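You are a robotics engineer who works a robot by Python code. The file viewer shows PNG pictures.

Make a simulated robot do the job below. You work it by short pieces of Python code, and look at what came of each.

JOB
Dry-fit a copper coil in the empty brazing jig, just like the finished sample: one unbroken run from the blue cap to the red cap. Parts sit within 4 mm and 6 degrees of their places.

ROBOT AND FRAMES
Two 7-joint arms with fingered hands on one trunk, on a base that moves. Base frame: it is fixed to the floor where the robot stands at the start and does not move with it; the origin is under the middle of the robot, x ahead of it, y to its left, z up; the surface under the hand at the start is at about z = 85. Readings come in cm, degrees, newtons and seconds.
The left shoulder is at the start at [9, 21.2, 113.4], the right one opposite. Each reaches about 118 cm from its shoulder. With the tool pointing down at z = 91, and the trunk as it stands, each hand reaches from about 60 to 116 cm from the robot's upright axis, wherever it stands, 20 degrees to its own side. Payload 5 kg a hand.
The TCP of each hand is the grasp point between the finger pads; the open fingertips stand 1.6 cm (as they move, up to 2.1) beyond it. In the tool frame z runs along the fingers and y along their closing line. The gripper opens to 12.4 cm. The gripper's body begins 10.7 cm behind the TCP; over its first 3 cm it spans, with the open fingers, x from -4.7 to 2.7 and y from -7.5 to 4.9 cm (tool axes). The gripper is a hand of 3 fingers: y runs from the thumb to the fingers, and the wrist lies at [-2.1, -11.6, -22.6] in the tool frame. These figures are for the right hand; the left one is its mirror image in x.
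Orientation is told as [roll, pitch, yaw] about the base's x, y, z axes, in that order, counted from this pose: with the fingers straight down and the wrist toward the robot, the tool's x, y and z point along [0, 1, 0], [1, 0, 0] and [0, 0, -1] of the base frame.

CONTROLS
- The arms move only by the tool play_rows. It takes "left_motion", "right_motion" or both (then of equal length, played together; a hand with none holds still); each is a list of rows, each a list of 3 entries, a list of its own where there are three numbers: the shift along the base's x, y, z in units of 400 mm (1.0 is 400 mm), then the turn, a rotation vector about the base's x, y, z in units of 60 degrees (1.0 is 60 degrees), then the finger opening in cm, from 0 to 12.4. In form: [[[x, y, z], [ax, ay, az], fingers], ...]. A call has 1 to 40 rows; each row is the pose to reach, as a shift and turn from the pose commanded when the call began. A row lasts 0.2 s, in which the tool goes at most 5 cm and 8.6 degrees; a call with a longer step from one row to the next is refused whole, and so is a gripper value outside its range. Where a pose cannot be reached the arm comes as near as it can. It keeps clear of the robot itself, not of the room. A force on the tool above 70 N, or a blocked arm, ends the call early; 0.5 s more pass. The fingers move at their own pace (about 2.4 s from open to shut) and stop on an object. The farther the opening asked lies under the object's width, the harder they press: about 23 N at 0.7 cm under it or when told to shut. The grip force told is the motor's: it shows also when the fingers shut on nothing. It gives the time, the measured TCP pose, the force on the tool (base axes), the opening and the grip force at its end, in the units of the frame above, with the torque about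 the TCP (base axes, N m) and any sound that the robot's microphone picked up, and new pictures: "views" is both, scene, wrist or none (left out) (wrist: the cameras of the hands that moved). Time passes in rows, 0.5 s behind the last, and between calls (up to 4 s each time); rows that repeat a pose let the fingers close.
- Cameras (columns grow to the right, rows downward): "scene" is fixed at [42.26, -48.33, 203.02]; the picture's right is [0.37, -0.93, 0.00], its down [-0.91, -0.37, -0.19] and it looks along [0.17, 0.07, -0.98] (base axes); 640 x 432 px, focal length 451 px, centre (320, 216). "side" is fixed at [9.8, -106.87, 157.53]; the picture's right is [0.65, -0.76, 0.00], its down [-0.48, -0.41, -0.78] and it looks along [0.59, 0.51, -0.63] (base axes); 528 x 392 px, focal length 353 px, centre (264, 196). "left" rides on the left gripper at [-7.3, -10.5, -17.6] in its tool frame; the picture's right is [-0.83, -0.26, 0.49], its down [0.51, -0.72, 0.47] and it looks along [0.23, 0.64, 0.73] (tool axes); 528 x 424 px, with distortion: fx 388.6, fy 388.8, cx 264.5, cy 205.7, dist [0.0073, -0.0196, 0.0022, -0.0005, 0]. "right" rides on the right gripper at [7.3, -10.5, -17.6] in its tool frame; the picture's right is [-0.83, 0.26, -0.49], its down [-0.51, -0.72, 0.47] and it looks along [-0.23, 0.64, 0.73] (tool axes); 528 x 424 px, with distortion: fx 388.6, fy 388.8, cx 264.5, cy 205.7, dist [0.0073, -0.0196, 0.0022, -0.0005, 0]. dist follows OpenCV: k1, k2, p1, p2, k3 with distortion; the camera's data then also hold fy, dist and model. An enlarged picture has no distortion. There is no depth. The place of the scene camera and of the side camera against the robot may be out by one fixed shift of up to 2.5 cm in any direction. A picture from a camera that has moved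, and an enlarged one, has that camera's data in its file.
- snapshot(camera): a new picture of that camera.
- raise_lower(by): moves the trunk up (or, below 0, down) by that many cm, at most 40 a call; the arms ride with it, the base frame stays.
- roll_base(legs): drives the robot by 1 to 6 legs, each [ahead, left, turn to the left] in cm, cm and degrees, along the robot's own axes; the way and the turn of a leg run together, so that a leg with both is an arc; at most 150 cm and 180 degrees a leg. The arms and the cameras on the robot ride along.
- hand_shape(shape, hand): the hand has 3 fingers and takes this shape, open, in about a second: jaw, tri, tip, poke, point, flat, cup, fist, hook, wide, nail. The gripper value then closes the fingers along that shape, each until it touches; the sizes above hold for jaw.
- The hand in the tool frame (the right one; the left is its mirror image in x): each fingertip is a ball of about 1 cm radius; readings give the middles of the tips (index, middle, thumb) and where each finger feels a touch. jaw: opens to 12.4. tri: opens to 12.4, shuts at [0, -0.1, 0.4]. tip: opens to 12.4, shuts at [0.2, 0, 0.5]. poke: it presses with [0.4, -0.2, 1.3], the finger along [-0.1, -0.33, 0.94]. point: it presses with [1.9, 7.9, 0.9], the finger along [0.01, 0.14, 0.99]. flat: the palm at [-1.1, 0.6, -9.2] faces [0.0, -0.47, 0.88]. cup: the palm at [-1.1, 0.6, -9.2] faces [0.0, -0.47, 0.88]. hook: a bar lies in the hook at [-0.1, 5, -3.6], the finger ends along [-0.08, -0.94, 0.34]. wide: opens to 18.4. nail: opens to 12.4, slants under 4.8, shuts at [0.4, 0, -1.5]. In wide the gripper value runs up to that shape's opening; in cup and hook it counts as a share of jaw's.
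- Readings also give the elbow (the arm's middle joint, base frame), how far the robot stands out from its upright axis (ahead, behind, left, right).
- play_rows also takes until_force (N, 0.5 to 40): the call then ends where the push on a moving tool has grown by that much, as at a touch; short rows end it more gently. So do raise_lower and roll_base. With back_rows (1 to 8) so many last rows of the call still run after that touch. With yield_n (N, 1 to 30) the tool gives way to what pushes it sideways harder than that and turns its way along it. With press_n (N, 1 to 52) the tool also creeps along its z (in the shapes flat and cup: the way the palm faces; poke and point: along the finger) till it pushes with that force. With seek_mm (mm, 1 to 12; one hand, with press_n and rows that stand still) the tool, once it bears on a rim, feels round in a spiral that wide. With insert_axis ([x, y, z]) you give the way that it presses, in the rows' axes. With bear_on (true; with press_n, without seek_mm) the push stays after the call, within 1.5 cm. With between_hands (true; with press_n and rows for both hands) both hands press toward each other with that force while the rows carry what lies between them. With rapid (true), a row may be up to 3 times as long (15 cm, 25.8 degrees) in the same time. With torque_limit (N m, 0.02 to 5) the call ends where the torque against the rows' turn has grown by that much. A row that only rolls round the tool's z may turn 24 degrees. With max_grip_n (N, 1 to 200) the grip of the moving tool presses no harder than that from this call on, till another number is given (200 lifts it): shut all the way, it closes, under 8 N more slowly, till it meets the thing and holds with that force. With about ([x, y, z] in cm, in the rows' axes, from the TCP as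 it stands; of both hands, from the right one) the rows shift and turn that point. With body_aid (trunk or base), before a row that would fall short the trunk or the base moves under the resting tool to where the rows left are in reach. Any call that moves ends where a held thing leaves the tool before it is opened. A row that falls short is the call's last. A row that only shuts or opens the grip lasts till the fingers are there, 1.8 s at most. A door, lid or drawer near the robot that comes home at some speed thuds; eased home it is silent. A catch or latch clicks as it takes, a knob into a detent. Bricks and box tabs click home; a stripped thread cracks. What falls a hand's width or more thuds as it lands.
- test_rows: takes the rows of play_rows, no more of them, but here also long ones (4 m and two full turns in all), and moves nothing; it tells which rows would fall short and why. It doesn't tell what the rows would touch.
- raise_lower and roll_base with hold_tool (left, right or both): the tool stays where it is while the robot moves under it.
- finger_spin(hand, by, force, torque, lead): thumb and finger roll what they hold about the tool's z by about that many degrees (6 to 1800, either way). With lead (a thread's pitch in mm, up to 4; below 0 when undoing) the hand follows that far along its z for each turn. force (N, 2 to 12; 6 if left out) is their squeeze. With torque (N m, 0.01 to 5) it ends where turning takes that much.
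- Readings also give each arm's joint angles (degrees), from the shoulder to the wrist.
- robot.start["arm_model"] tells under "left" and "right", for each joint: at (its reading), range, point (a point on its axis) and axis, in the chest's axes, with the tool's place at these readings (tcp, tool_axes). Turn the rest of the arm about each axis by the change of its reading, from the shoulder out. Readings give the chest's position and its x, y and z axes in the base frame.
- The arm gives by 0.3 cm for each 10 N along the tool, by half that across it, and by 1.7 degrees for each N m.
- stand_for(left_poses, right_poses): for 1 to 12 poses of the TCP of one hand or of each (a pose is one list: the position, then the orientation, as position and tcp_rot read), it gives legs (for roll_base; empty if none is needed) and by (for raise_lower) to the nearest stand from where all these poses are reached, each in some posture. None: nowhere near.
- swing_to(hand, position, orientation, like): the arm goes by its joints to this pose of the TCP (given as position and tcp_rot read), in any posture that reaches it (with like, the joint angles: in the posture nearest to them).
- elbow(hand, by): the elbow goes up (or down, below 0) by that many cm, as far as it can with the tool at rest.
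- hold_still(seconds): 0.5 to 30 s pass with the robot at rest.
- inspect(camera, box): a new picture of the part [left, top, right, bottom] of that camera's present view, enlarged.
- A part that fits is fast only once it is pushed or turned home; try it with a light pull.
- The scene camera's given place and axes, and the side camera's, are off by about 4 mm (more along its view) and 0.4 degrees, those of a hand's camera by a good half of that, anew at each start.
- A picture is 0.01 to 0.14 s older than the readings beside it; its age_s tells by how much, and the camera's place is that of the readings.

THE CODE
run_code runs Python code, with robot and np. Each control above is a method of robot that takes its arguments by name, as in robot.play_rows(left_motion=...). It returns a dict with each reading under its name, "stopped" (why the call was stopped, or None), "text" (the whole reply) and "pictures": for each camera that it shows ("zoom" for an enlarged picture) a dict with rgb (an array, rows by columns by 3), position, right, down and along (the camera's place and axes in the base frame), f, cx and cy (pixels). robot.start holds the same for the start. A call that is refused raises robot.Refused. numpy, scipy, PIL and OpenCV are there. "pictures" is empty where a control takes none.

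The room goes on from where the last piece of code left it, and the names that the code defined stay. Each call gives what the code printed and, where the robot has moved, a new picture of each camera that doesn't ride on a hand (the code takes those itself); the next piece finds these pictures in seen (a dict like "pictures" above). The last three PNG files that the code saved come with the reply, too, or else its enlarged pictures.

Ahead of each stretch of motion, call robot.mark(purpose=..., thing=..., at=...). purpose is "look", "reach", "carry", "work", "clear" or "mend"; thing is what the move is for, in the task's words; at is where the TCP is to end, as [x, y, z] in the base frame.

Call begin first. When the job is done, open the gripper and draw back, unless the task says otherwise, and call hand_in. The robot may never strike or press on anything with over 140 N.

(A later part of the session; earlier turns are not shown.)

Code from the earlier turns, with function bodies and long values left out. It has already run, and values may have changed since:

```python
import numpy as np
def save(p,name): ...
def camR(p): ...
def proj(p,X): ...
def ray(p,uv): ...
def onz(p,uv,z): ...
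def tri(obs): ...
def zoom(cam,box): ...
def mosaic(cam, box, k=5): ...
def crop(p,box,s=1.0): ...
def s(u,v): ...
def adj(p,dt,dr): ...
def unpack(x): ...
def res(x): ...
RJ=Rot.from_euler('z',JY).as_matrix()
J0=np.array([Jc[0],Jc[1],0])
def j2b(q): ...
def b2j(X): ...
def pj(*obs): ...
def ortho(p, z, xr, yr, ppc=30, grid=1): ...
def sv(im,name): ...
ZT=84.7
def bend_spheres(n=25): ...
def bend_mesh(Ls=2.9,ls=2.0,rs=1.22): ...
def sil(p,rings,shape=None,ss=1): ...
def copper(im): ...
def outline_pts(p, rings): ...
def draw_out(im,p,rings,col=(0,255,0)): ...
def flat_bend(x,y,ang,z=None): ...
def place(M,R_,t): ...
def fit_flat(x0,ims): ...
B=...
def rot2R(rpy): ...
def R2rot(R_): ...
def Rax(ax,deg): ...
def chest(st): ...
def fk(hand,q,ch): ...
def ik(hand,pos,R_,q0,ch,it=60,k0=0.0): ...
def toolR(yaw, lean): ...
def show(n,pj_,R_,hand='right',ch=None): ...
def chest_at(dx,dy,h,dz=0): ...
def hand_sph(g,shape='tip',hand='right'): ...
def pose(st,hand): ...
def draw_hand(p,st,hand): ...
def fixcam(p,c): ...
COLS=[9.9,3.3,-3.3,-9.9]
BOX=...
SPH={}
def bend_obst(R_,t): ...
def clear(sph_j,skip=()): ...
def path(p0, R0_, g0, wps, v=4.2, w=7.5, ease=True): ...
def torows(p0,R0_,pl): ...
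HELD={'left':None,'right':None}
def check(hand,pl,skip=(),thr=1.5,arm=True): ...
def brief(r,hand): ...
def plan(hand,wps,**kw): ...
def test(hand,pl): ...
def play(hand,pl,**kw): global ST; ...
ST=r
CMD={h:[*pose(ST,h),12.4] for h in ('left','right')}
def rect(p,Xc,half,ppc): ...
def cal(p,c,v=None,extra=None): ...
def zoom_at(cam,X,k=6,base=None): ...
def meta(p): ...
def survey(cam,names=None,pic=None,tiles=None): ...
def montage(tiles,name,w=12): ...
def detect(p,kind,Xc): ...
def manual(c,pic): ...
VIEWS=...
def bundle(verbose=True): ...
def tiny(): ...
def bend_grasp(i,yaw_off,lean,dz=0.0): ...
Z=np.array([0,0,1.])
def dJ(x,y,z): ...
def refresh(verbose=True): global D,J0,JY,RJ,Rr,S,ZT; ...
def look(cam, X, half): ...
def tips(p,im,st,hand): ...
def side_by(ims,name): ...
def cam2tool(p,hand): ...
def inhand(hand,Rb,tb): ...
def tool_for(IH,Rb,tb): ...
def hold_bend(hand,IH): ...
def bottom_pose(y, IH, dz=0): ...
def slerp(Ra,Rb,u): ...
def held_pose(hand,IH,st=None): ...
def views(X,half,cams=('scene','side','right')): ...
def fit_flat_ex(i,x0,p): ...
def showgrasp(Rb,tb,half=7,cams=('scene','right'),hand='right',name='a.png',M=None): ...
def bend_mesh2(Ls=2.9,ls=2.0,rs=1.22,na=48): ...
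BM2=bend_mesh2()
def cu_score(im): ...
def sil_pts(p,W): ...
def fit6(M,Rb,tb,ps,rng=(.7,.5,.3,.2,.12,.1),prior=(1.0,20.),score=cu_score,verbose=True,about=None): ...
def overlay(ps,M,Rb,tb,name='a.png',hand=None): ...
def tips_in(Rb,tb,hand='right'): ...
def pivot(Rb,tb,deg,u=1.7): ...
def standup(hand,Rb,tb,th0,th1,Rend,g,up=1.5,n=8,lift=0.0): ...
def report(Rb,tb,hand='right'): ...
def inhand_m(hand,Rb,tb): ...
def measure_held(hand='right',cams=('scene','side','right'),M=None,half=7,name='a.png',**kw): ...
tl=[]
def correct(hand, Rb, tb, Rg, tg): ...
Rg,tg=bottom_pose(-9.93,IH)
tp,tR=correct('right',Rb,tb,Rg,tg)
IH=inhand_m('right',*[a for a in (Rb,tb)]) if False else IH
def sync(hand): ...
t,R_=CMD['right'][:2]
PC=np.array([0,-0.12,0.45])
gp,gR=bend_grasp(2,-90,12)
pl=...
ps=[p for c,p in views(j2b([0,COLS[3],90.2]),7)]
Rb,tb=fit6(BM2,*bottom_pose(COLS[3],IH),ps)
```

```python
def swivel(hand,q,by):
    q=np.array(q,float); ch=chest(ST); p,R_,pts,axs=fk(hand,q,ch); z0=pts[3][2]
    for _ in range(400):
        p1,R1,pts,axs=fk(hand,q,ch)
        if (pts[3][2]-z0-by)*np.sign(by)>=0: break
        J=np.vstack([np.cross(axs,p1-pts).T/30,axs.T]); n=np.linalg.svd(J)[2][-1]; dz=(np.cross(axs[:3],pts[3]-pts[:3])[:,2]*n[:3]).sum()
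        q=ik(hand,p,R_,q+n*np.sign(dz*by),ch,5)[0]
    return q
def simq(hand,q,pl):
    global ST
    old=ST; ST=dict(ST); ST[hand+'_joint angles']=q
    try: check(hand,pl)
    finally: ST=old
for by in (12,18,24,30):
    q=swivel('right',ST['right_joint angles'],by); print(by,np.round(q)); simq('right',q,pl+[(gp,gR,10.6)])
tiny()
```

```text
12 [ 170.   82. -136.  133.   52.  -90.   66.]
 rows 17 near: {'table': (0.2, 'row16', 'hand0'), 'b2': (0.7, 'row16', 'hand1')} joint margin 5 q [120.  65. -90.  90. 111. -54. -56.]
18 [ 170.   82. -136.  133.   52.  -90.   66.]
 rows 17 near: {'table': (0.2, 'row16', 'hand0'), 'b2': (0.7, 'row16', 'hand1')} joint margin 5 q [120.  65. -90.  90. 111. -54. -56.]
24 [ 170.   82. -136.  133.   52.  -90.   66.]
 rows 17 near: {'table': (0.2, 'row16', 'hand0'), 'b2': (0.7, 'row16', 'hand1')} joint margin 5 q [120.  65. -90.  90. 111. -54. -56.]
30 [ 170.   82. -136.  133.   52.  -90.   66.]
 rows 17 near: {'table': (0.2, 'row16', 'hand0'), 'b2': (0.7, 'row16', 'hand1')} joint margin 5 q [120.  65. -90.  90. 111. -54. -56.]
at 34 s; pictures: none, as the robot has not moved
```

```python
def simarm(hand,q,pl,skip=()):
    ch=chest(ST); w=(99,); mg=99; ez=[]
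    for k,(p,R_,g) in enumerate(pl):
        q,err,m,pts=ik(hand,p,R_,q,ch,8,.02); mg=min(mg,m if err<.5 else -err)
        W=np.array([[*b2j(pts[3]+(pts[5]-pts[3])*u),rr] for u,rr in zip(np.linspace(0,.85,7),[7,6.5,7,8.3,8.3,7.5,6])])
        for n,d in clear(W,skip).items():
            if d.min()<w[0]: w=(round(d.min(),1),n,k)
    print('  arm clearance',w,'margin %.0f'%mg,'q',np.round(q),'elbow',np.round(b2j(pts[3]))); return q
for by in (0,4,6,8,10):
    q=swivel('right',ST['right_joint angles'],by) if by else ST['right_joint angles']; print(by,np.round(q)); simarm('right',q,pl+[(gp,gR,10.6)])
tiny()
```

```text
0 [  72.   79.  -31.  133.   46. -102.   55.]
  arm clearance (np.float64(-5.4), 'postO', 16) margin 9 q [ 85.  56. -38.  90.  90. -74. -53.] elbow [-18. -31.  98.]
4 [ 93.  83. -55. 133.  48. -98.  59.]
  arm clearance (np.float64(-3.2), 'postO', 16) margin 11 q [ 94.  61. -53.  90.  96. -67. -53.] elbow [-18. -33. 103.]
6 [113.  84. -76. 133.  49. -96.  61.]
  arm clearance (np.float64(-1.4), 'postO', 16) margin 11 q [105.  64. -69.  90. 103. -61. -54.] elbow [-18. -34. 107.]
8 [ 137.   84. -100.  133.   51.  -94.   62.]
  arm clearance (np.float64(-0.1), 'postO', 16) margin 11 q [114.  65. -82.  90. 107. -57. -55.] elbow [-18. -35. 110.]
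10 [ 157.   83. -122.  133.   52.  -91.   64.]
  arm clearance (np.float64(0.5), 'postO', 16) margin 11 q [119.  65. -88.  90. 110. -55. -56.] elbow [-18. -35. 111.]
at 34 s; pictures: none, as the robot has not moved
```

```python
def W_(p,R_,g=10): return (j2b(p),R_,g)
seq=[('b2',[W_([16.8,7.3,86.5],toolR(92,12))]),('c1',[W_([18,7,101],toolR(80,-5)),W_([0,9.9,100],toolR(0,-10)),W_([0,9.9,92.5],toolR(0,-10))]),
('b3',[W_([0,9,101],toolR(0,-10)),W_([20.7,-7.3,96],toolR(-46,12)),W_([20.7,-7.3,86.5],toolR(-46,12))]),('c2',[W_([15,-7,101],toolR(-30,-5)),W_([0,3.3,100],toolR(0,-10)),W_([0,3.3,92.5],toolR(0,-10))]),
('b6',[W_([0,3,105],toolR(0,-10)),W_([3.5,-24,103],toolR(88,-10)),W_([3.5,-24,86.5],toolR(88,-10))]),('c3',[W_([0,-24,108],toolR(60,5)),W_([0,-3.3,108],toolR(0,10)),W_([0,-3.3,92.5],toolR(0,10))]),
('t0',[W_([0,-3,110],toolR(0,0)),W_([29,-16.6,106],toolR(0,0)),W_([29,-16.6,100],toolR(0,0))]),('F1',[W_([29,-16.6,117],toolR(0,0)),W_([-3.3,9.9,117],toolR(0,0)),W_([-3.3,9.9,105],toolR(0,0))]),
('t7',[W_([0,0,112],toolR(0,0)),W_([29,-47.4,106],toolR(0,0)),W_([29,-47.4,100],toolR(0,0))]),('F4',[W_([29,-47,117],toolR(0,0)),W_([-3.3,-9.9,117],toolR(0,0)),W_([-3.3,-9.9,105],toolR(0,0))]),
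('b1',[W_([0,0,115],toolR(0,0)),W_([28,6.6,105],toolR(98,40)),W_([31,6.6,86.5],toolR(98,40))]),('T23',[W_([25,3,115],toolR(95,10)),W_([-3.3,0,115],toolR(90,-48)),W_([-3.3,0,108],toolR(90,-48))]),
('b7',[W_([-3,0,120],toolR(90,-40)),W_([3,-36,110],toolR(80,40)),W_([3.4,-36.3,86.5],toolR(80,40))]),('T12',[W_([5,-30,118],toolR(85,10)),W_([3.3,6.6,118],toolR(90,-48)),W_([3.3,6.6,108],toolR(90,-48))])]
for q0 in ([150,70,-120,90,110,-55,-56],[-30,112,60,90,110,-55,-56]):
    cur=W_([16.8,7.3,100],toolR(92,12)); q,err,mg,pts=ik('right',cur[0],cur[1],q0,chest(ST),40); print('START',np.round(q),err,b2j(pts[3]))
    for n,wps in seq:
        pl_=path(*cur,wps); print(n,end=''); q=simarm('right',q,pl_); cur=wps[-1]
tiny()
```

```text
START [ 150.   63. -115.   89.  124.  -56.  -56.] 1.5820092058796144e-09 [-18.32 -34.   122.67]
b2  arm clearance (np.float64(2.1), 'postO', 4) margin 23 q [ 131.   64. -105.   90.  117.  -49.  -59.] elbow [-17. -34. 115.]
c1  arm clearance (np.float64(2.9), 'postO', 0) margin 13 q [127.  73. -92. 131.  55. -77.  89.] elbow [-22. -39. 114.]
b3  arm clearance (np.float64(0.9), 'postO', 12) margin 9 q [ 123.   59.  -94.   89.   54. -101.   93.] elbow [-15. -30. 113.]
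c2  arm clearance (np.float64(1.5), 'postO', 0) margin 12 q [119.  81. -84. 132.  57. -74.  81.] elbow [-27. -44. 113.]
b6  arm clearance (np.float64(12.9), 'postO', 0) margin 12 q [107.  90. -79.  87. 129. -80. -70.] elbow [-33. -48. 113.]
c3  arm clearance (np.float64(11.9), 'postO', 18) margin 10 q [102.  79. -64. 132.  52. -94.  68.] elbow [-26. -43. 110.]
t0  arm clearance (np.float64(11.7), 'postO', 14) margin 12 q [110.  70. -59.  81.  63. -75.  31.] elbow [-21. -38. 110.]
F1  arm clearance (np.float64(12.3), 'postO', 0) margin 4 q [ 124.   65.  -69.  131.   66. -103.   81.] elbow [-18. -35. 115.]
t7  arm clearance (np.float64(16.8), 'postO', 0) margin 12 q [116.  78. -63.  52.  80. -67.  -5.] elbow [-25. -42. 113.]
F4  arm clearance (np.float64(20.7), 'fitB', 0) margin 11 q [115.  93. -60. 133.  72. -88.  61.] elbow [-36. -49. 115.]
b1  arm clearance (np.float64(-3.2), 'postO', 23) margin 11 q [ 97.  59. -59.  78.  96. -46. -81.] elbow [-17. -31. 103.]
T23  arm clearance (np.float64(-2.4), 'postO', 0) margin 8 q [ 109.   68.  -60.   88.  143. -102.  -17.] elbow [-20. -37. 110.]
b7  arm clearance (np.float64(9.3), 'postO', 0) margin 8 q [ 122.  116.  -99.  107.  123.  -35. -100.] elbow [-54. -53. 113.]
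T12  arm clearance (np.float64(4.9), 'postO', 20) margin 5 q [ 112.   56.  -60.   75.  138. -104.  -17.] elbow [-14. -29. 109.]
START [-30. 117.  65.  89. 124. -56. -56.] 7.707170572038109e-10 [-18.32 -34.   122.67]
b2  arm clearance (np.float64(3.4), 'postO', 4) margin 26 q [-40. 117.  62.  90. 123. -45. -62.] elbow [-17. -34. 119.]
c1  arm clearance (np.float64(4.4), 'postO', 0) margin 13 q [-13. 115.  41. 131.  58. -63.  99.] elbow [-22. -37. 127.]
b3  arm clearance (np.float64(7.9), 'postO', 12) margin 13 q [-25. 132.  36.  89.  77. -80. 103.] elbow [-14. -25. 128.]
c2  arm clearance (np.float64(8.5), 'postO', 0) margin 12 q [ -4. 104.  34. 132.  59. -63.  89.] elbow [-28. -43. 122.]
b6  arm clearance (np.float64(13.5), 'fitB', 20) margin 12 q [  2.  91.  25.  87. 129. -79. -70.] elbow [-33. -48. 113.]
c3  arm clearance (np.float64(13.6), 'fitB', 0) margin 12 q [ -7. 105.  39. 132.  58. -80.  78.] elbow [-27. -42. 123.]
t0  arm clearance (np.float64(15.2), 'postO', 0) margin 12 q [-14. 114.  42.  81.  85. -54.  38.] elbow [-22. -38. 126.]
F1  arm clearance (np.float64(17.9), 'postO', 0) margin 13 q [  2. 122.  44. 131.  77. -75.  90.] elbow [-25. -35. 135.]
t7  arm clearance (np.float64(21.0), 't7', 19) margin 14 q [-10. 106.  36.  52. 108. -53.  -6.] elbow [-26. -42. 122.]
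F4  arm clearance (np.float64(21.9), 't7', 0) margin 11 q [ 27.  85.  31. 133.  70. -94.  59.] elbow [-34. -48. 111.]
b1  arm clearance (np.float64(1.5), 'postO', 23) margin 12 q [-46. 120.  64.  78. 131. -27. -95.] elbow [-15. -31. 116.]
T23  arm clearance (np.float64(2.6), 'postO', 0) margin 6 q [-31. 111.  66.  88. 157. -94. -30.] elbow [-21. -38. 121.]
b7  arm clearance (np.float64(11.4), 'fitB', 20) margin 8 q [ -6.  54.  59. 107.  94. -64. -88.] elbow [-54. -48.  92.]
T12  arm clearance (np.float64(12.2), 'postO', 20) margin 3 q [-36. 123.  69.  75. 159. -94. -33.] elbow [-15. -30. 122.]
at 34 s; pictures: none, as the robot has not moved
```

```python
t,R_=CMD['right'][:2]
pl1=plan('right',[(t+dJ(0,1,7),R_,10.6),(j2b([5,-4,108]),toolR(15,12),10.6)])
check('right',pl1); qa=simarm('right',ST['right_joint angles'],pl1)
pe=gp+dJ(0,-1,14); qb,err,mg,pts=ik('right',pe,gR,[-30,117,65,89,124,-56,-56],chest(ST),40); print(np.round(qb),err)
for u in np.linspace(0,1,11):
    q=qa+(qb-qa)*u; p,Rq,pts,_=fk('right',q,chest(ST)); s_=hand_sph(10.6); W=np.c_[b2j(s_[:,:3]@Rq.T+p),s_[:,3]]
    W=np.vstack([W,[[*b2j(pts[3]+(pts[5]-pts[3])*v),8] for v in np.linspace(0,.85,7)]])
    c=clear(W); n=min(c,key=lambda k:c[k].min()); print('%.1f'%u,b2j(p),np.round(R2rot(RJ.T@Rq)),n,round(c[n].min(),1),'elbow',np.round(b2j(pts[3])))
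tiny()
```

```text
rows 6 near: {} joint margin 7 q [  95.   69.  -31.  121.   60. -104.   37.]
  arm clearance (np.float64(12.7), 'postO', 0) margin 7 q [  95.   69.  -31.  121.   60. -104.   37.] elbow [-22. -39. 107.]
[-30. 116.  65.  89. 124. -57. -58.] 2.3066429940766468e-10
0.0 [  5.  -4. 108.] [-12.   0.  15.] postO 8.8 elbow [-22. -39. 107.]
0.1 [  5.09  -9.13 104.43] [-11.   6.  20.] postO 2.8 elbow [-26. -42. 106.]
0.2 [  4.94 -13.83 102.34] [-10.  11.  25.] postO 1.4 elbow [-29. -45. 107.]
0.3 [  4.94 -17.61 101.66] [-9. 13. 31.] postO 5.1 elbow [-32. -47. 110.]
0.4 [  5.44 -19.97 102.12] [-9. 14. 38.] postO 8.1 elbow [-33. -48. 113.]
0.5 [  6.63 -20.5  103.26] [-9. 14. 45.] postO 8.9 elbow [-34. -48. 117.]
0.6 [  8.53 -18.92 104.47] [-10.  14.  54.] postO 10.0 elbow [-32. -47. 120.]
0.7 [ 10.91 -15.16 105.17] [-10.  12.  63.] postO 9.8 elbow [-30. -45. 123.]
0.8 [ 13.36  -9.39 104.87] [-11.  10.  73.] postO 10.6 elbow [-27. -42. 125.]
0.9 [ 15.42  -2.01 103.35] [-11.   6.  83.] b2 13.8 elbow [-23. -38. 125.]
1.0 [ 16.69   6.37 100.66] [-12.  -0.  92.] sample 7.1 elbow [-19. -34. 123.]
at 34 s; pictures: none, as the robot has not moved
```

```python
t,R_=CMD['right'][:2]
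pl=plan('right',[(t+dJ(0,1,7),R_,10.6),(gp+dJ(-6,-7,18),slerp(R_,gR,.6),10.6),(gp+dJ(0,-1,14),gR,10.6)])
check('right',pl); q=simarm('right',ST['right_joint angles'],pl); print(np.round(swivel('right',q,22)))
robot.mark(purpose='reach',thing='second copper return bend',at=gp.tolist())
r=play('right',pl)
tl=[]; v_=survey('right',tiles=tl)
r=robot.elbow(hand='right',by=22); ST=r; brief(r,'right')
if tl: montage(tl,'b.png')
```

```text
rows 16 near: {} joint margin 8 q [ 97.  56. -36.  89.  92. -85. -48.]
  arm clearance (np.float64(3.0), 'postO', 15) margin 8 q [ 97.  56. -36.  89.  92. -85. -48.] elbow [-16. -30. 103.]
[ 156.   62. -123.   89.  128.  -55.  -60.]
 t=37.3 stop=None posJ=[ 16.94   6.4  100.77] F_J=[ 0.42 -0.47  0.7 ] T_J=[-0.03 -0.    0.01] gap=10.67 grip=0.0 q=[ 92.  52. -28.  89.  88. -89. -48.] elbowJ=[-15. -28. 100.]
   ["right joints allow a turn about the tool's z of: [200.0, -130.0]", 'stops so far: 1']
   errJ [0.25 0.03 0.11] rot [ 0.62 -0.37  0.16]
 t=40.4 stop=None posJ=[ 16.77   6.25 100.56] F_J=[-0.24 -0.21  0.7 ] T_J=[0.06 0.02 0.  ] gap=10.67 grip=0.0 q=[ 148.   64. -111.   89.  123.  -58.  -57.] elbowJ=[-19. -34. 122.]
   ['stops so far: 1']
at 40 s; pictures: scene, side, b.png
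```

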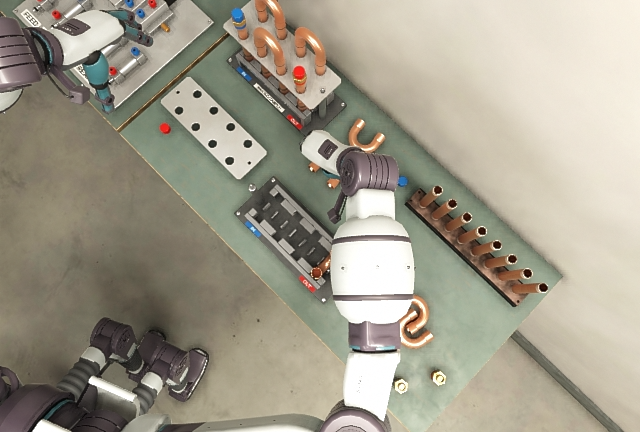

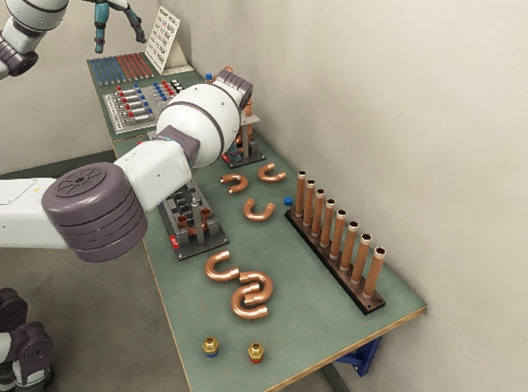

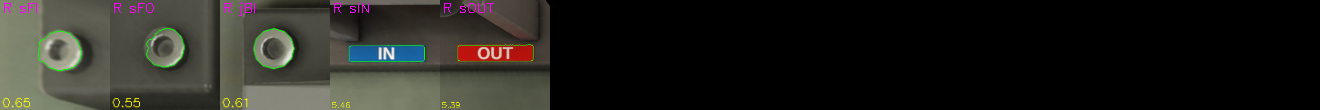

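```python
tl=[]; v_=survey('right',tiles=tl); v_['obs'].pop('sFO',None); VIEWS.append(v_); bundle()
Bold={i:np.array(B[i]) for i in (5,6,7)}; keep={n:SPH.pop(n) for n in ('b5','b6','b7')}; oJ=(J0.copy(),RJ.copy()); refresh(); SPH.update(keep); ZB=ZT+.95
print('frame shift',b2j(oJ[0]))
gp,gR=bend_grasp(2,-90,12)
pl=plan('right',[(gp+dJ(0,0,5),gR,10.6),(gp+dJ(0,0,.7),gR,10.6)],v=3)
check('right',pl+[(gp,gR,10.6)]); simarm('right',ST['right_joint angles'],pl+[(gp,gR,10.6)]); tiny()
```

```text
S [ 0.24 -1.31 -2.07 -0.23  0.15 -0.03]
D [ 0.42 -0.96 -1.24 -0.03  0.22  0.13]
R [ 0.06 -0.11 -0.07  0.06  0.15  0.21]
L [-0.2   0.02 -0.06  0.01  0.01 -0.01]
  S 36 rms 0.31 max 1.2 
  D 32 rms 0.28 max 1.1 
  R 14 rms 0.33 max 0.8 [ 0.01  0.03 -0.04  0.07 -0.    0.05]
  L 10 rms 0.14 max 0.5 [-0.01  0.02  0.01  0.    0.02  0.01]
  R 6 rms 0.17 max 0.4 [-0.   -0.03 -0.   -0.07  0.03 -0.01]
  L 2 rms 0.14 max 0.2 [ 0.01 -0.    0.   -0.01 -0.02 -0.01]
  R 4 rms 0.08 max 0.1 [-0.01 -0.03 -0.07  0.01  0.03 -0.02]
  R 6 rms 0.14 max 0.4 [ 0.03  0.02  0.1  -0.01 -0.06 -0.04]
  R 4 rms 0.28 max 0.5 [-0.02 -0.    0.02  0.01 -0.01 -0.02]
jig centre (old J frame) [ 0.06  0.06 85.96] sd [0.09 0.08 0.12] t0 [ 29.13 -16.48 101.88] t7 [ 29.18 -47.33 101.88]
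J0 [ 54.77 -38.93   0.  ] yaw -22.988812453335957 ZT 84.97928722205565 {1: [31.74, 6.68, 7.99], 2: [18.53, 7.34, 182.62], 3: [19.53, -8.48, 43.9], 4: [15.24, -25.47, -92.97], 5: [6.87, -33.12, 167.36], 6: [2.05, -23.86, -1.53], 7: [4.12, -36.4, -9.97]}
frame shift [-0.06 -0.06  0.  ]
 rows 7 near: {'b2': (0.7, 'row6', 'hand1'), 'table': (0.2, 'row6', 'hand0')} joint margin 24 q [ 128.   65. -100.   90.  115.  -51.  -58.]
  arm clearance (np.float64(1.6), 'postO', 6) margin 24 q [ 128.   65. -100.   90.  115.  -51.  -58.] elbow [-18. -34. 114.]
at 40 s; pictures: none, as the robot has not moved
```

```python
def pick_z(lean): a=np.radians(abs(lean)); return ZT+.84*np.sin(a)+1.28*np.cos(a)+.03
gp[2]=pick_z(12)
pl=plan('right',[(gp+dJ(0,0,5),gR,10.6),(gp+dJ(0,0,1),gR,10.6)],v=3)+[(gp+.3*Z,gR,10.6),(gp,gR,10.6)]
r=play('right',pl)
r=play('right',[(gp,gR,9.8),(gp,gR,8.2),(gp,gR,8.2),(gp,gR,8.2)],max_grip_n=6)
ps=[p for c,p in views(flat_bend(*B[2])[1],7)]
Rb,tb=fit6(BM2,*flat_bend(*B[2]),ps); overlay(ps,BM2,Rb,tb); report(Rb,tb)
```

```text
t=41.9 stop=stopped in row 5 (right hand): the arm was blocked; the commanded pose is now the measured one posJ=[16.81  6.79 92.9 ] F_J=[ 0.03 -0.32  0.6 ] T_J=[0.03 0.   0.  ] gap=10.67 grip=0.1 q=[ 145.   64. -116.   90.  123.  -51.  -60.] elbowJ=[-18. -34. 120.]
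   ["right joints allow a turn about the tool's z of: [200.0, -130.0]", 'the trunk leant on something, up to 59 N', 'stops so far: 2', 'stopped in row 5 (right hand): the arm was blocked; the commanded pose is now the measured one']
   errJ [ 0.08 -0.58  6.46] rot [ 0.31 -0.29 -0.14]
Traceback (most recent call last):
  File "code40", line 6, in <module>
    r=play('right',[(gp,gR,9.8),(gp,gR,8.2),(gp,gR,8.2),(gp,gR,8.2)],max_grip_n=6)
  File "code15", line 73, in play
    r=robot.play_rows(**{hand+'_motion':torows(p0,R0_,pl)},**kw); ST=r
Refused: row 1 steps farther than a row can; nothing moved
at 42 s; pictures: scene, side
```

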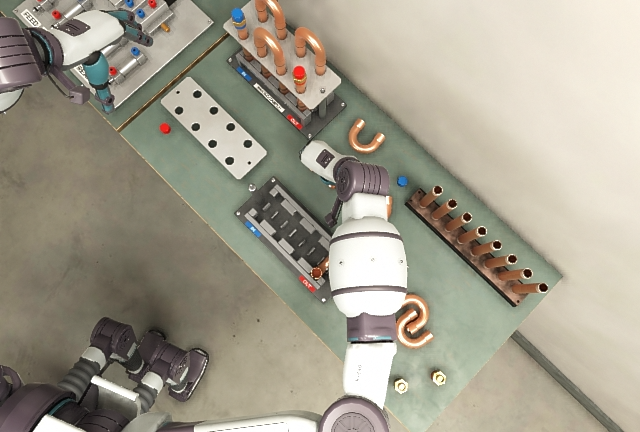

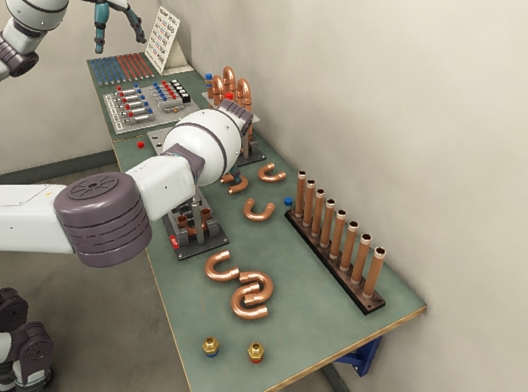

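```python
print(ST['text'])
save(mosaic('scene',[0,250,330,432],3),'a.png')
save(mosaic('side',[0,130,200,392],3),'b.png')
side_by([robot.snapshot(camera=c)['pictures'][c]['rgb'] for c in ('left','right')],'c.png')
```

```text
time: 41.9
left_position: [66.96, -1.8, 124.91]
left_tcp_rot: [0.1, 0.1, 0.1]
left_ft_force: [1.0, 0.3, 0.0]
left_ft_torque: [0.0, 0.02, 0.01]
left_finger_gap: 12.39
left_grip_force: 0.0
left_shape: jaw
left_fingertips: [[-0.9, 7.08, 0.43], [1.56, 7.08, 0.58], [0.03, -7.24, 0.13]]
left_joint angles: [130.0, 19.6, -52.5, 95.7, 60.4, -115.4, 59.4]
left_elbow: [47.09, 33.59, 119.43]
right_position: [72.9, -39.24, 92.9]
right_tcp_rot: [-12.3, -0.3, 69.5]
right_ft_force: [-0.1, -0.3, 0.6]
right_ft_torque: [0.03, -0.01, 0.0]
right_finger_gap: 10.67
right_grip_force: 0.1
right_shape: tip
right_fingertips: [[0.03, 6.25, 0.49], [-1.28, -0.47, -5.69], [-0.01, -6.37, 0.36]]
right_joint angles: [145.2, 63.8, -115.7, 90.1, 123.3, -51.1, -59.8]
right_elbow: [24.48, -63.51, 119.52]
right joints allow a turn about the tool's z of: [200.0, -130.0]
the trunk leant on something, up to 59 N
trunk travel left (down, up): [-31.7, 24.7]
robot x, y, heading: [-7.61, -0.81, -0.3]
stands out: [84.4, 29.1, 43.6, 71.2]
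chest position: [0.08, -0.9, 113.76]
chest axes: [[0.8272, 0.0, -0.5618], [0.0, 1.0, 0.0001], [0.5618, -0.0001, 0.8272]]
stops so far: 2
stopped in row 5 (right hand): the arm was blocked; the commanded pose is now the measured one
at 42 s; pictures: a.png, b.png, c.png
```

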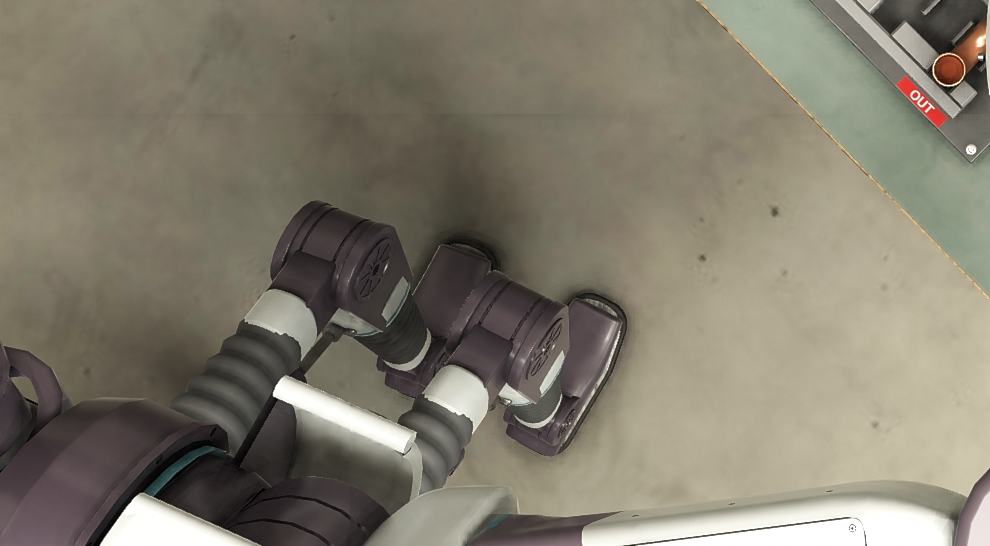

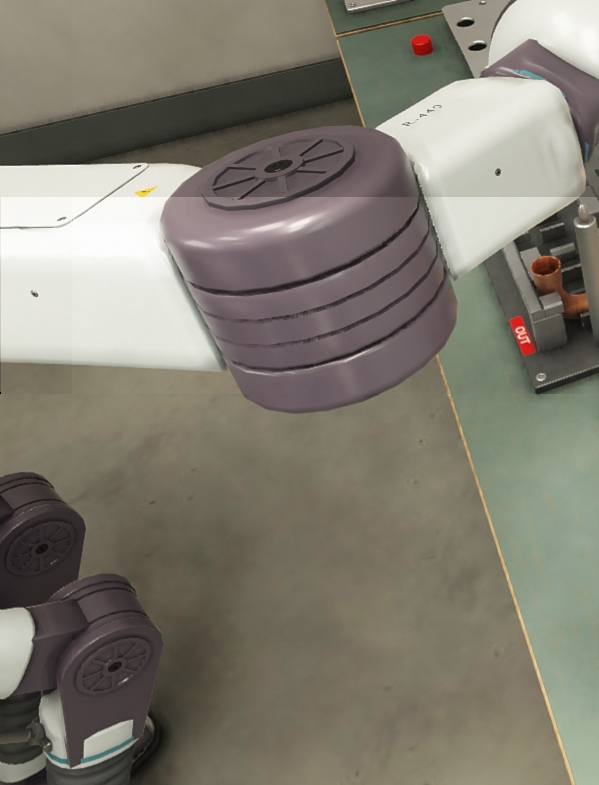

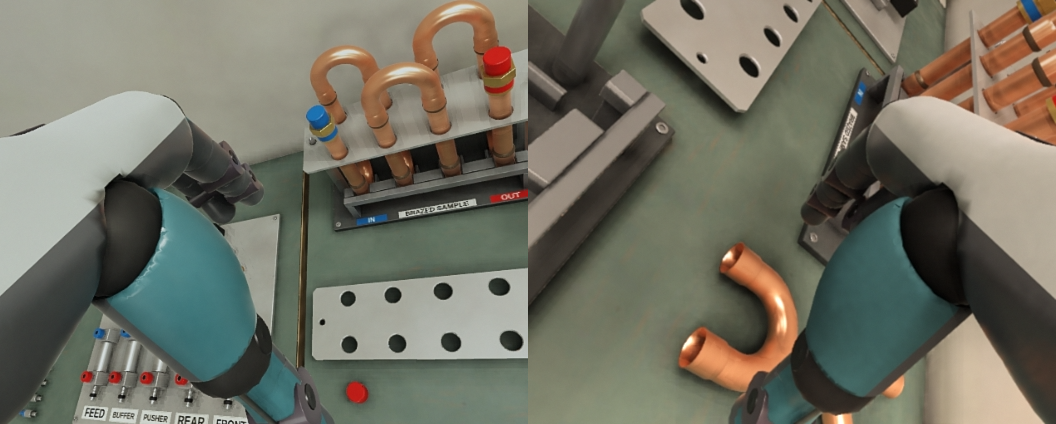

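```python
robot.mark(purpose='mend',thing='get the trunk clear of what stands behind the robot',at=ST['right_position'])
r=robot.roll_base(legs=[[3.2,0,0]],hold_tool='right'); ST=r; brief(r,'right')
print({k:r[k] for k in ['robot x, y, heading','stands out','chest position','trunk travel left (down, up)','left_position']})
sync('right'); sync('left')
pl=plan('right',[(gp+dJ(0,0,3),gR,10.6),(gp+dJ(0,0,1),gR,10.6)],v=2)+[(gp+.3*Z,gR,10.6),(gp,gR,10.6)]
check('right',pl); simarm('right',ST['right_joint angles'],pl); test('right',pl); tiny()
```

```text
t=43.3 stop=None posJ=[16.69  6.83 93.07] F_J=[-0.25 -0.43  1.  ] T_J=[0.02 0.03 0.03] gap=10.67 grip=0.0 q=[ 146.   68. -115.   95.  120.  -51.  -57.] elbowJ=[-17. -36. 119.]
   ['stops so far: 2']
{'robot x, y, heading': [-4.7, -0.54, -0.0], 'stands out': [84.0, 29.1, 43.6, 72.6], 'chest position': [3.03, -0.87, 113.69], 'trunk travel left (down, up)': [-31.7, 24.6], 'left_position': [70.0, -1.83, 125.05]}
 rows 7 near: {'table': (-0.1, 'row6', 'hand0'), 'b2': (0.7, 'row6', 'hand1')} joint margin 26 q [ 130.   68. -102.   95.  114.  -50.  -56.]
  arm clearance (np.float64(1.7), 'postO', 6) margin 26 q [ 130.   68. -102.   95.  114.  -50.  -56.] elbow [-16. -35. 114.]
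  test: every row is in reach
right fingertips at the last pose, as now bent (base frame): [[75.4, -32.8, 85.9], [73.1, -39.2, 92.2], [71.0, -44.7, 86.0]]
at 43 s; pictures: scene, side
```

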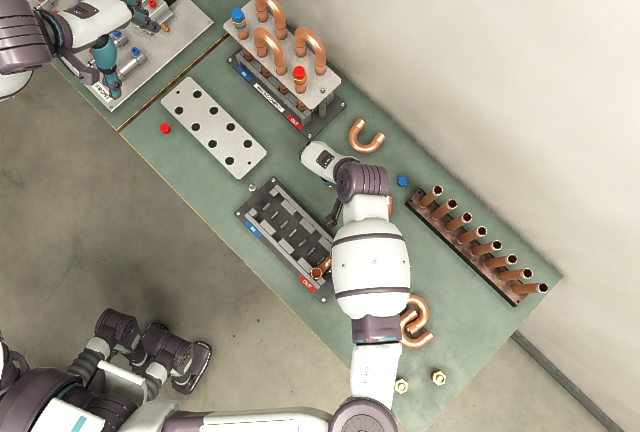

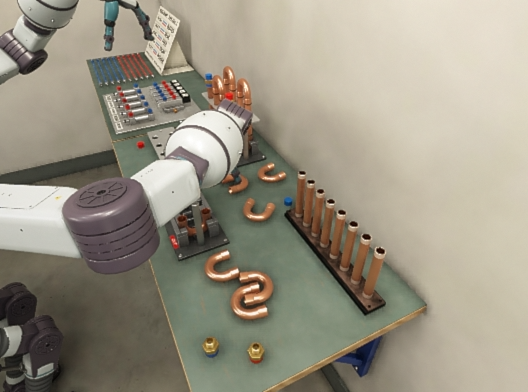

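```python
_play=play
def play(hand,pl,**kw):
    r=_play(hand,pl,**kw)
    if r['stopped'] and not ('until_force' in kw and 'as much as was asked' in r['stopped']) and 'press_n' not in kw: raise RuntimeError('unexpected stop')
    return r
def brief(r,hand):
    t,R_=pose(r,hand)
    print(f" t={r['time']} posJ={b2j(t)} F={np.array(r[hand+'_ft_force'])@RJ} T={np.array(r[hand+'_ft_torque'])@RJ} gap={r[hand+'_finger_gap']} grip={r[hand+'_grip_force']} q={np.round(r[hand+'_joint angles']).astype(int).tolist()} elbow={np.round(b2j(r[hand+'_elbow']))} back={r['stands out'][1]}")
    known=('time','left_','right_','trunk travel','robot x','stands','chest','stops so far','right joints allow','left joints allow')
    ex=[l[:230] for l in r['text'].split('\n') if (not l.startswith(known) or '_touch' in l) and l.strip()]
    if ex: print('  ',ex)
robot.mark(purpose='reach',thing='second copper return bend',at=gp.tolist())
r=play('right',pl)
r=play('right',[(gp,gR,9.8),(gp,gR,8.2),(gp,gR,8.2),(gp,gR,8.2)],max_grip_n=6)
ps=[p for c,p in views(flat_bend(*B[2])[1],7)]
Rb,tb=fit6(BM2,*flat_bend(*B[2]),ps); overlay(ps,BM2,Rb,tb); report(Rb,tb)
```

```text
t=45.1 posJ=[16.85  7.4  86.42] F=[0.86 0.8  0.5 ] T=[-0.01  0.02  0.04] gap=10.67 grip=0.0 q=[140, 67, -116, 95, 120, -46, -59] elbow=[-16. -35. 117.] back=29.1
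   errJ [ 0.12  0.03 -0.02] rot [-0.01  0.3  -0.14]
 t=46.6 posJ=[16.8   7.56 86.52] F=[ 0.2  -0.46  2.8 ] T=[ 0.02 -0.03 -0.07] gap=8.81 grip=5.7 q=[140, 67, -116, 95, 120, -46, -59] elbow=[-16. -35. 117.] back=29.1
   ['right_touch: [[0.13, 4.95, 0.82], -, [0.1, -5.03, 0.73]]']
   errJ [0.07 0.18 0.08] rot [ 0.09  0.3  -0.14]
  fit: pts [33, 161, 120] med 0.035 cm shiftJ [ 0.04  0.18 -0.06] rotJ [-0.71  0.69 -0.89]
tips in bend frame [array([ 1.74, -5.41, -0.02]), array([ 1.5 ,  5.29, -0.05])] uJ [-1.   -0.03  0.04] vJ [ 0.03 -1.    0.01] cJ [18.56  7.52 86.12] lowest 84.88
at 47 s; pictures: scene, side, a.png
```

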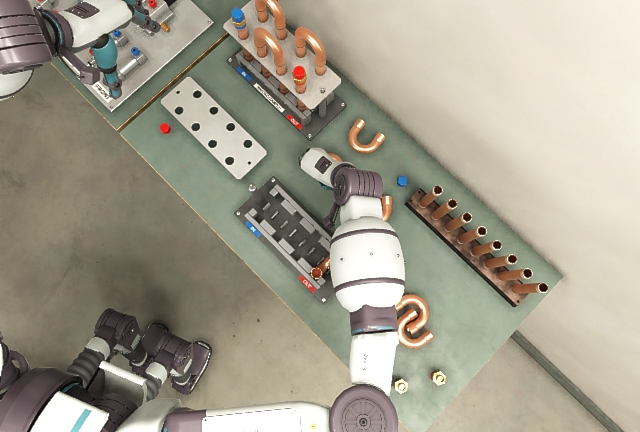

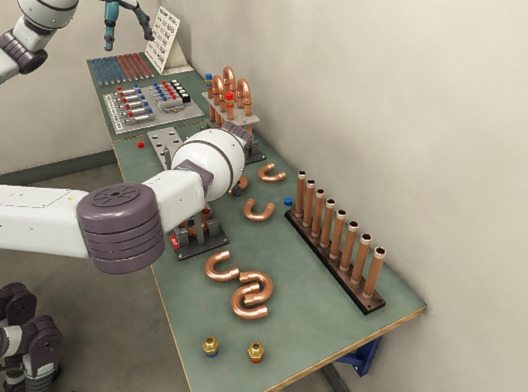

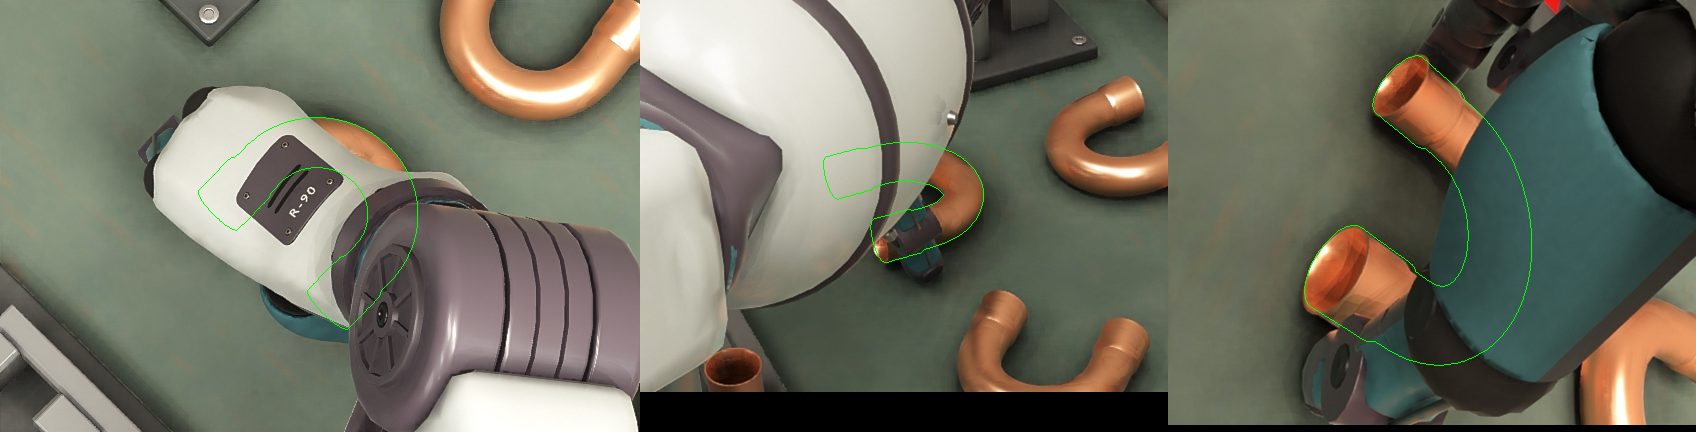

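```python
def carry_bottom(i,Rb,tb,yaw0,lean1,leanP,col,via,sg):
    global IH
    pl=standup('right',Rb,tb,2,86,toolR(yaw0,lean1),8.2,up=1.6,n=11,lift=-.1)
    p1,R1,_=pl[-1]; v=Rb[:,1]; Rn=np.c_[Z,v,np.cross(Z,v)]; Rn=Rax(v,6)@Rn; tn=p1+R1@PC-Rn@[1.6,0,0]
    IH=(R1.T@Rn,R1.T@(tn-p1)); tR=toolR(0,leanP); tp=j2b([0,col,ZB+4.4+1.6])-tR@PC
    pl2=path(p1,R1,8.2,[(j2b(a),slerp(R1,tR,u),8.2) for a,u in via]+[(tp+dJ(0,0,7),tR,8.2)],v=2.8,w=6.5)
    del SPH['b%d'%i]; HELD['right']=None; check('right',pl); hold_bend('right',IH); check('right',pl2,arm=False); simarm('right',ST['right_joint angles'],pl+pl2); test('right',pl+pl2)
    return pl+pl2,tp
pl,tp=carry_bottom(2,Rb,tb,92,-3,-10,COLS[0],[((21,6,96),.12),((15,6,100),.6),((9,9.5,100),.95)],1)
print(len(pl)); tiny()
```

```text
rows 11 near: {'table': (0.4, 'row0', 'hand0')} joint margin 31 q [126.  57. -92.  70. 124. -72. -60.]
 rows 19 near: {'table': (0.5, 'row0', 'held')} joint margin 99 q [ 140.   67. -116.   95.  120.  -46.  -59.]
  arm clearance (np.float64(3.1), 'postO', 0) margin 10 q [128.  74. -82. 134.  64. -84.  86.] elbow [-20. -39. 115.]
  test: every row is in reach
right fingertips at the last pose, as now bent (base frame): [[63.7, -31.9, 98.8], [57.4, -32.0, 105.4], [53.8, -27.8, 98.9]]
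30
at 47 s; pictures: scene, side
```

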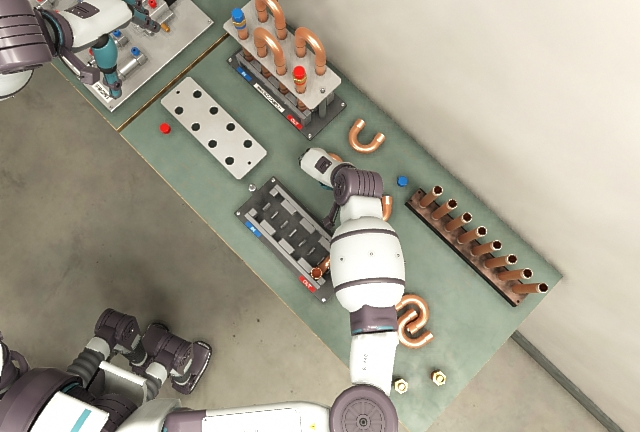

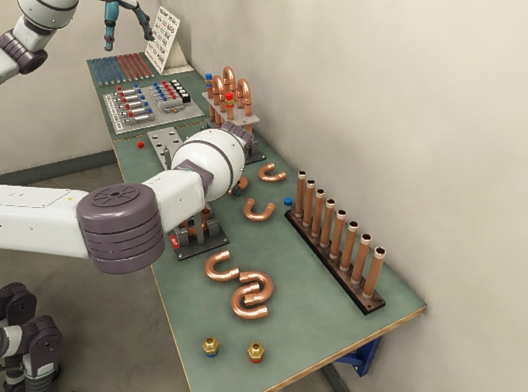

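```python
robot.mark(purpose='carry',thing='second copper return bend into the jig',at=tp.tolist())
r=play('right',pl)
Rb,tb=measure_held(rng=(1.0,.7,.5,.3,.2,.12,.1)); report(Rb,tb)
```

```text
t=53.3 posJ=[ 0.12  9.91 99.43] F=[-0.24 -0.21 -1.  ] T=[ 0.03 -0.01  0.03] gap=8.41 grip=6.8 q=[151, 74, -106, 134, 66, -79, 88] elbow=[-21. -39. 119.] back=29.2
   ['right_touch: [[-0.01, 4.53, 0.53], -, [0.08, -4.59, 0.45]]']
   errJ [0.   0.09 0.06] rot [0.2  0.1  0.09]
  fit: pts [0, 328, 190] med 0.018 cm shiftJ [ 0.13 -0.28 -0.18] rotJ [-6.42  1.75  0.06]
tips in bend frame [array([ 1.92, -5.14, -0.11]), array([1.69, 5.48, 0.07])] uJ [0.03 0.09 1.  ] vJ [-1.    0.    0.04] cJ [ 0.13  9.75 97.21] lowest 92.82
at 53 s; pictures: scene, side, a.png
```

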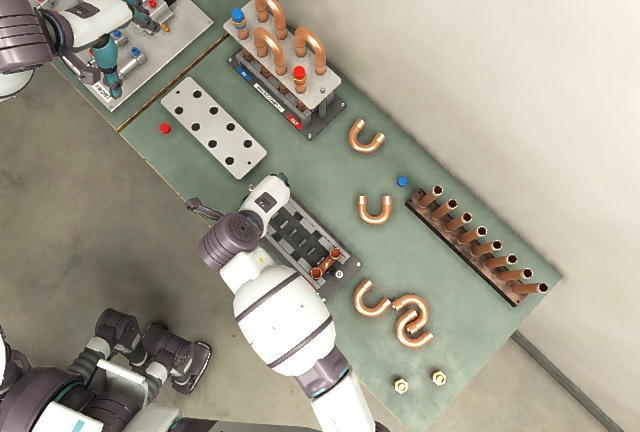

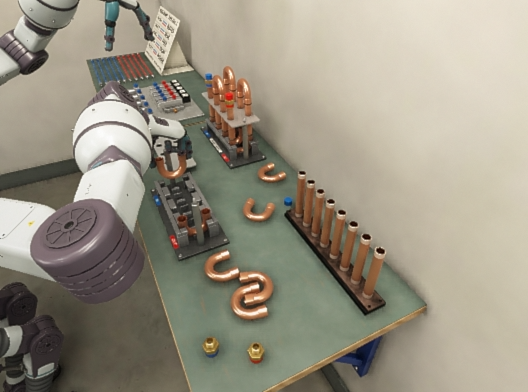

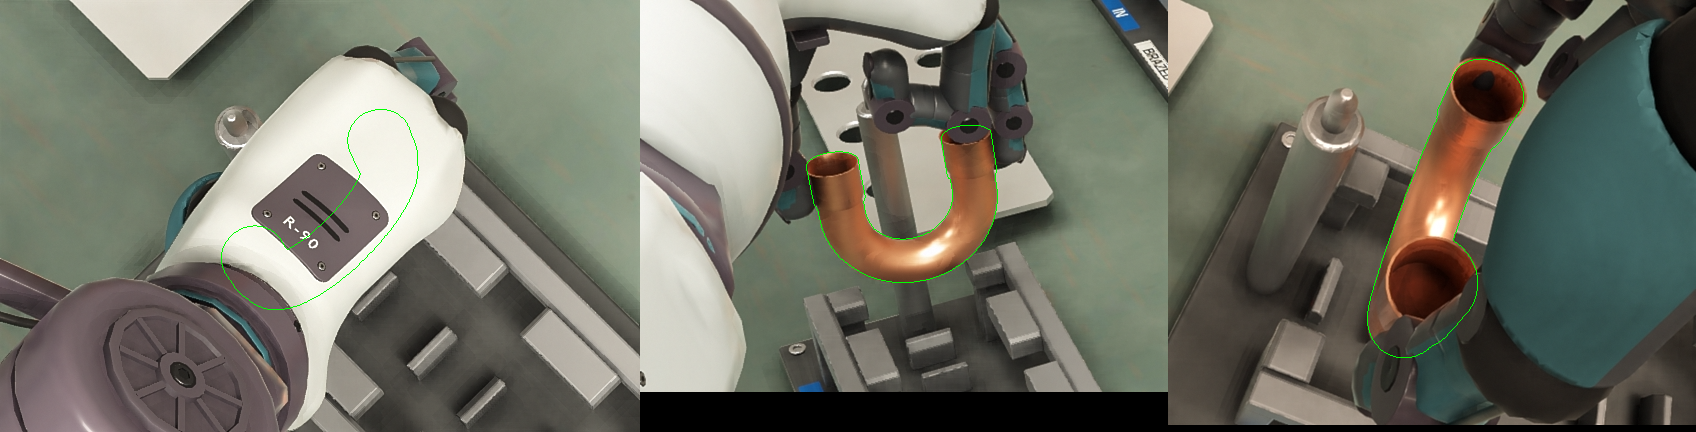

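```python
def seat_bottom(col,Rb,tb):
    global IH
    IH=inhand_m('right',Rb,tb); hold_bend('right',IH)
    Rg,tg=bottom_pose(col,IH); tp,tR=correct('right',Rb,tb,Rg,tg)
    pl=plan('right',[(tp+5*Z,tR,8.2),(tp+1.5*Z,tR,8.2)],v=1.0,w=2.5,ease=False); pl+=path(*pl[-1],[(tp,tR,8.2)],v=.4,ease=False)
    check('right',pl,skip=('railF','railB','jigbase'),arm=False)
    r=play('right',pl,until_force=3)
    Rb,tb=measure_held(); report(Rb,tb); print('seat z',tg[2]); return Rb,tb
Rb,tb=seat_bottom(COLS[0],Rb,tb)
```

```text
rows 10 near: {'table': (0.9, 'row9', 'held')} joint margin 99 q [ 151.   74. -106.  134.   66.  -79.   88.]
 t=57.0 posJ=[ 0.17  9.74 92.66] F=[-0.18  0.68 -0.4 ] T=[-0.01  0.07 -0.01] gap=8.76 grip=6.0 q=[142, 78, -108, 137, 54, -70, 94] elbow=[-23. -41. 116.] back=29.1
   ['right_touch: [[0.07, 4.47, 0.5], -, [-0.01, -4.77, 0.42]]', "stopped in row 10 (right hand): the force on the tool changed by as much as was asked; the commanded pose now lies on the row's line, as far along as the tool got"]
   errJ [ 0.28 -0.04  0.17] rot [0.18 0.61 0.12]
  fit: pts [0, 245, 181] med 0.042 cm shiftJ [-0.15  0.04  0.13] rotJ [ 0.21 -0.49 -0.55]
tips in bend frame [array([ 1.74, -5.3 , -0.12]), array([ 1.61,  5.4 , -0.  ])] uJ [-0.01 -0.    1.  ] vJ [-1.    0.01  0.01] cJ [ 0.1   9.82 90.56] lowest 86.16
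seat z 90.32928722205564
at 57 s; pictures: scene, side, a.png
```

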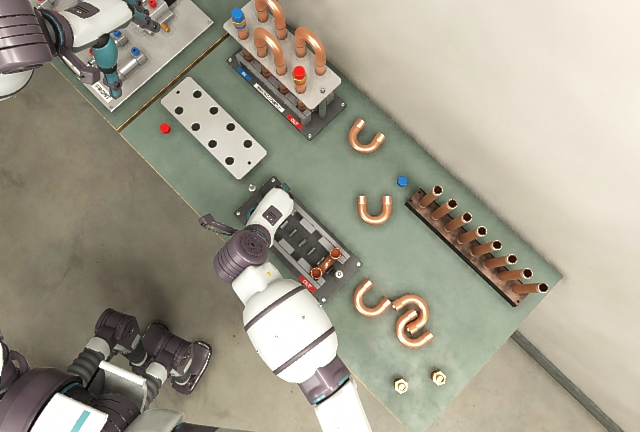

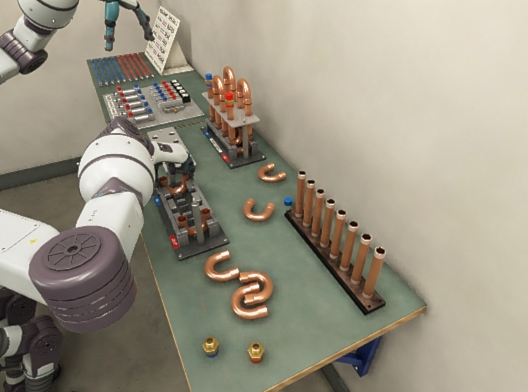

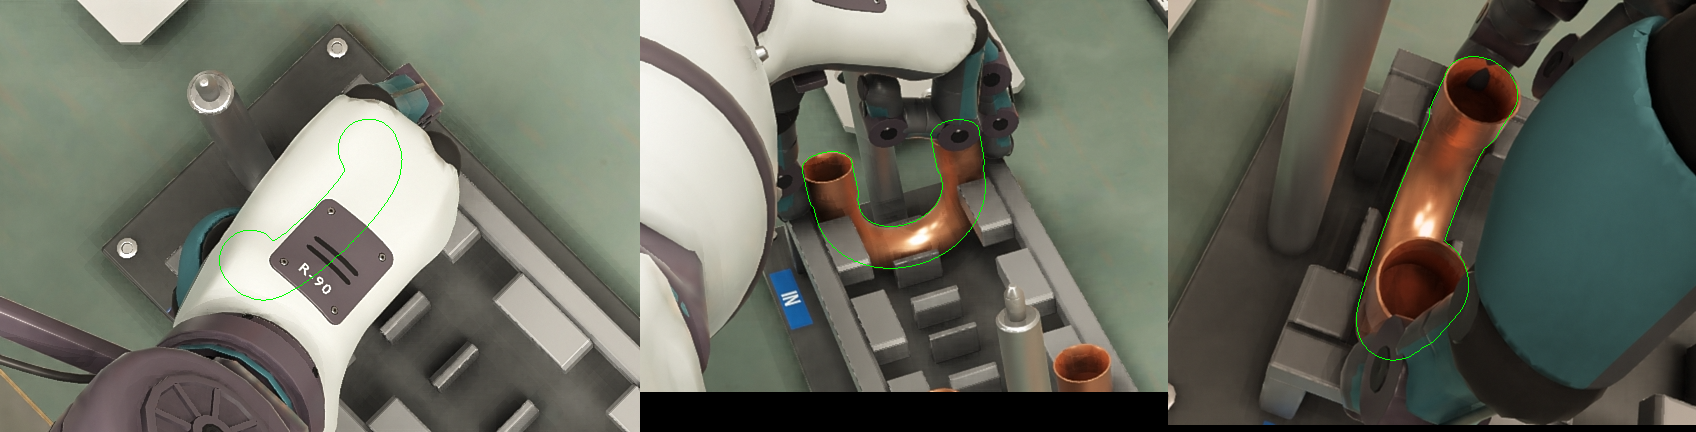

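```python
BOX['rack']=((26.6,-50.9,ZT),(31.7,-13.1,ZT+1.9))
def release_rows(hand,g):
    t,R_=CMD[hand][:2]; return [(t+.05*Z,R_,g-.2),(t+.2*Z,R_,g),(t+1.0*Z,R_,g)]
SPH['c1']=bend_obst(*bottom_pose(COLS[0],IH)); HELD['right']=None
rel=release_rows('right',10.6); t,R_,_=rel[-1]
gp,gR=bend_grasp(3,-90,12); gp[2]=pick_z(12)
pl=path(t,R_,10.6,[(t+dJ(1,-2,7),R_,10.6),(gp+dJ(-4,4,10),slerp(R_,gR,.8),10.4),(gp+dJ(0,0,5),gR,10.4),(gp+dJ(0,0,1),gR,10.4)])+[(gp+.3*Z,gR,10.4),(gp,gR,10.4)]
check('right',pl); simarm('right',ST['right_joint angles'],pl); test('right',rel+pl); tiny()
```

```text
rows 14 near: {'c1': (1.2, 'row0', 'hand1'), 'rack': (0.9, 'row11', 'hand0'), 'b3': (0.6, 'row13', 'hand1'), 'table': (-0.1, 'row13', 'hand0')} joint margin 8 q [ 128.   62. -100.   95.   57. -101.   96.]
  arm clearance (np.float64(1.4), 'postO', 13) margin 8 q [ 128.   62. -100.   95.   57. -101.   96.] elbow [-13. -31. 114.]
  test: every row is in reach
right fingertips at the last pose, as now bent (base frame): [[72.8, -58.6, 86.0], [71.1, -53.3, 93.7], [69.1, -48.7, 86.0]]
at 57 s; pictures: scene, side
```

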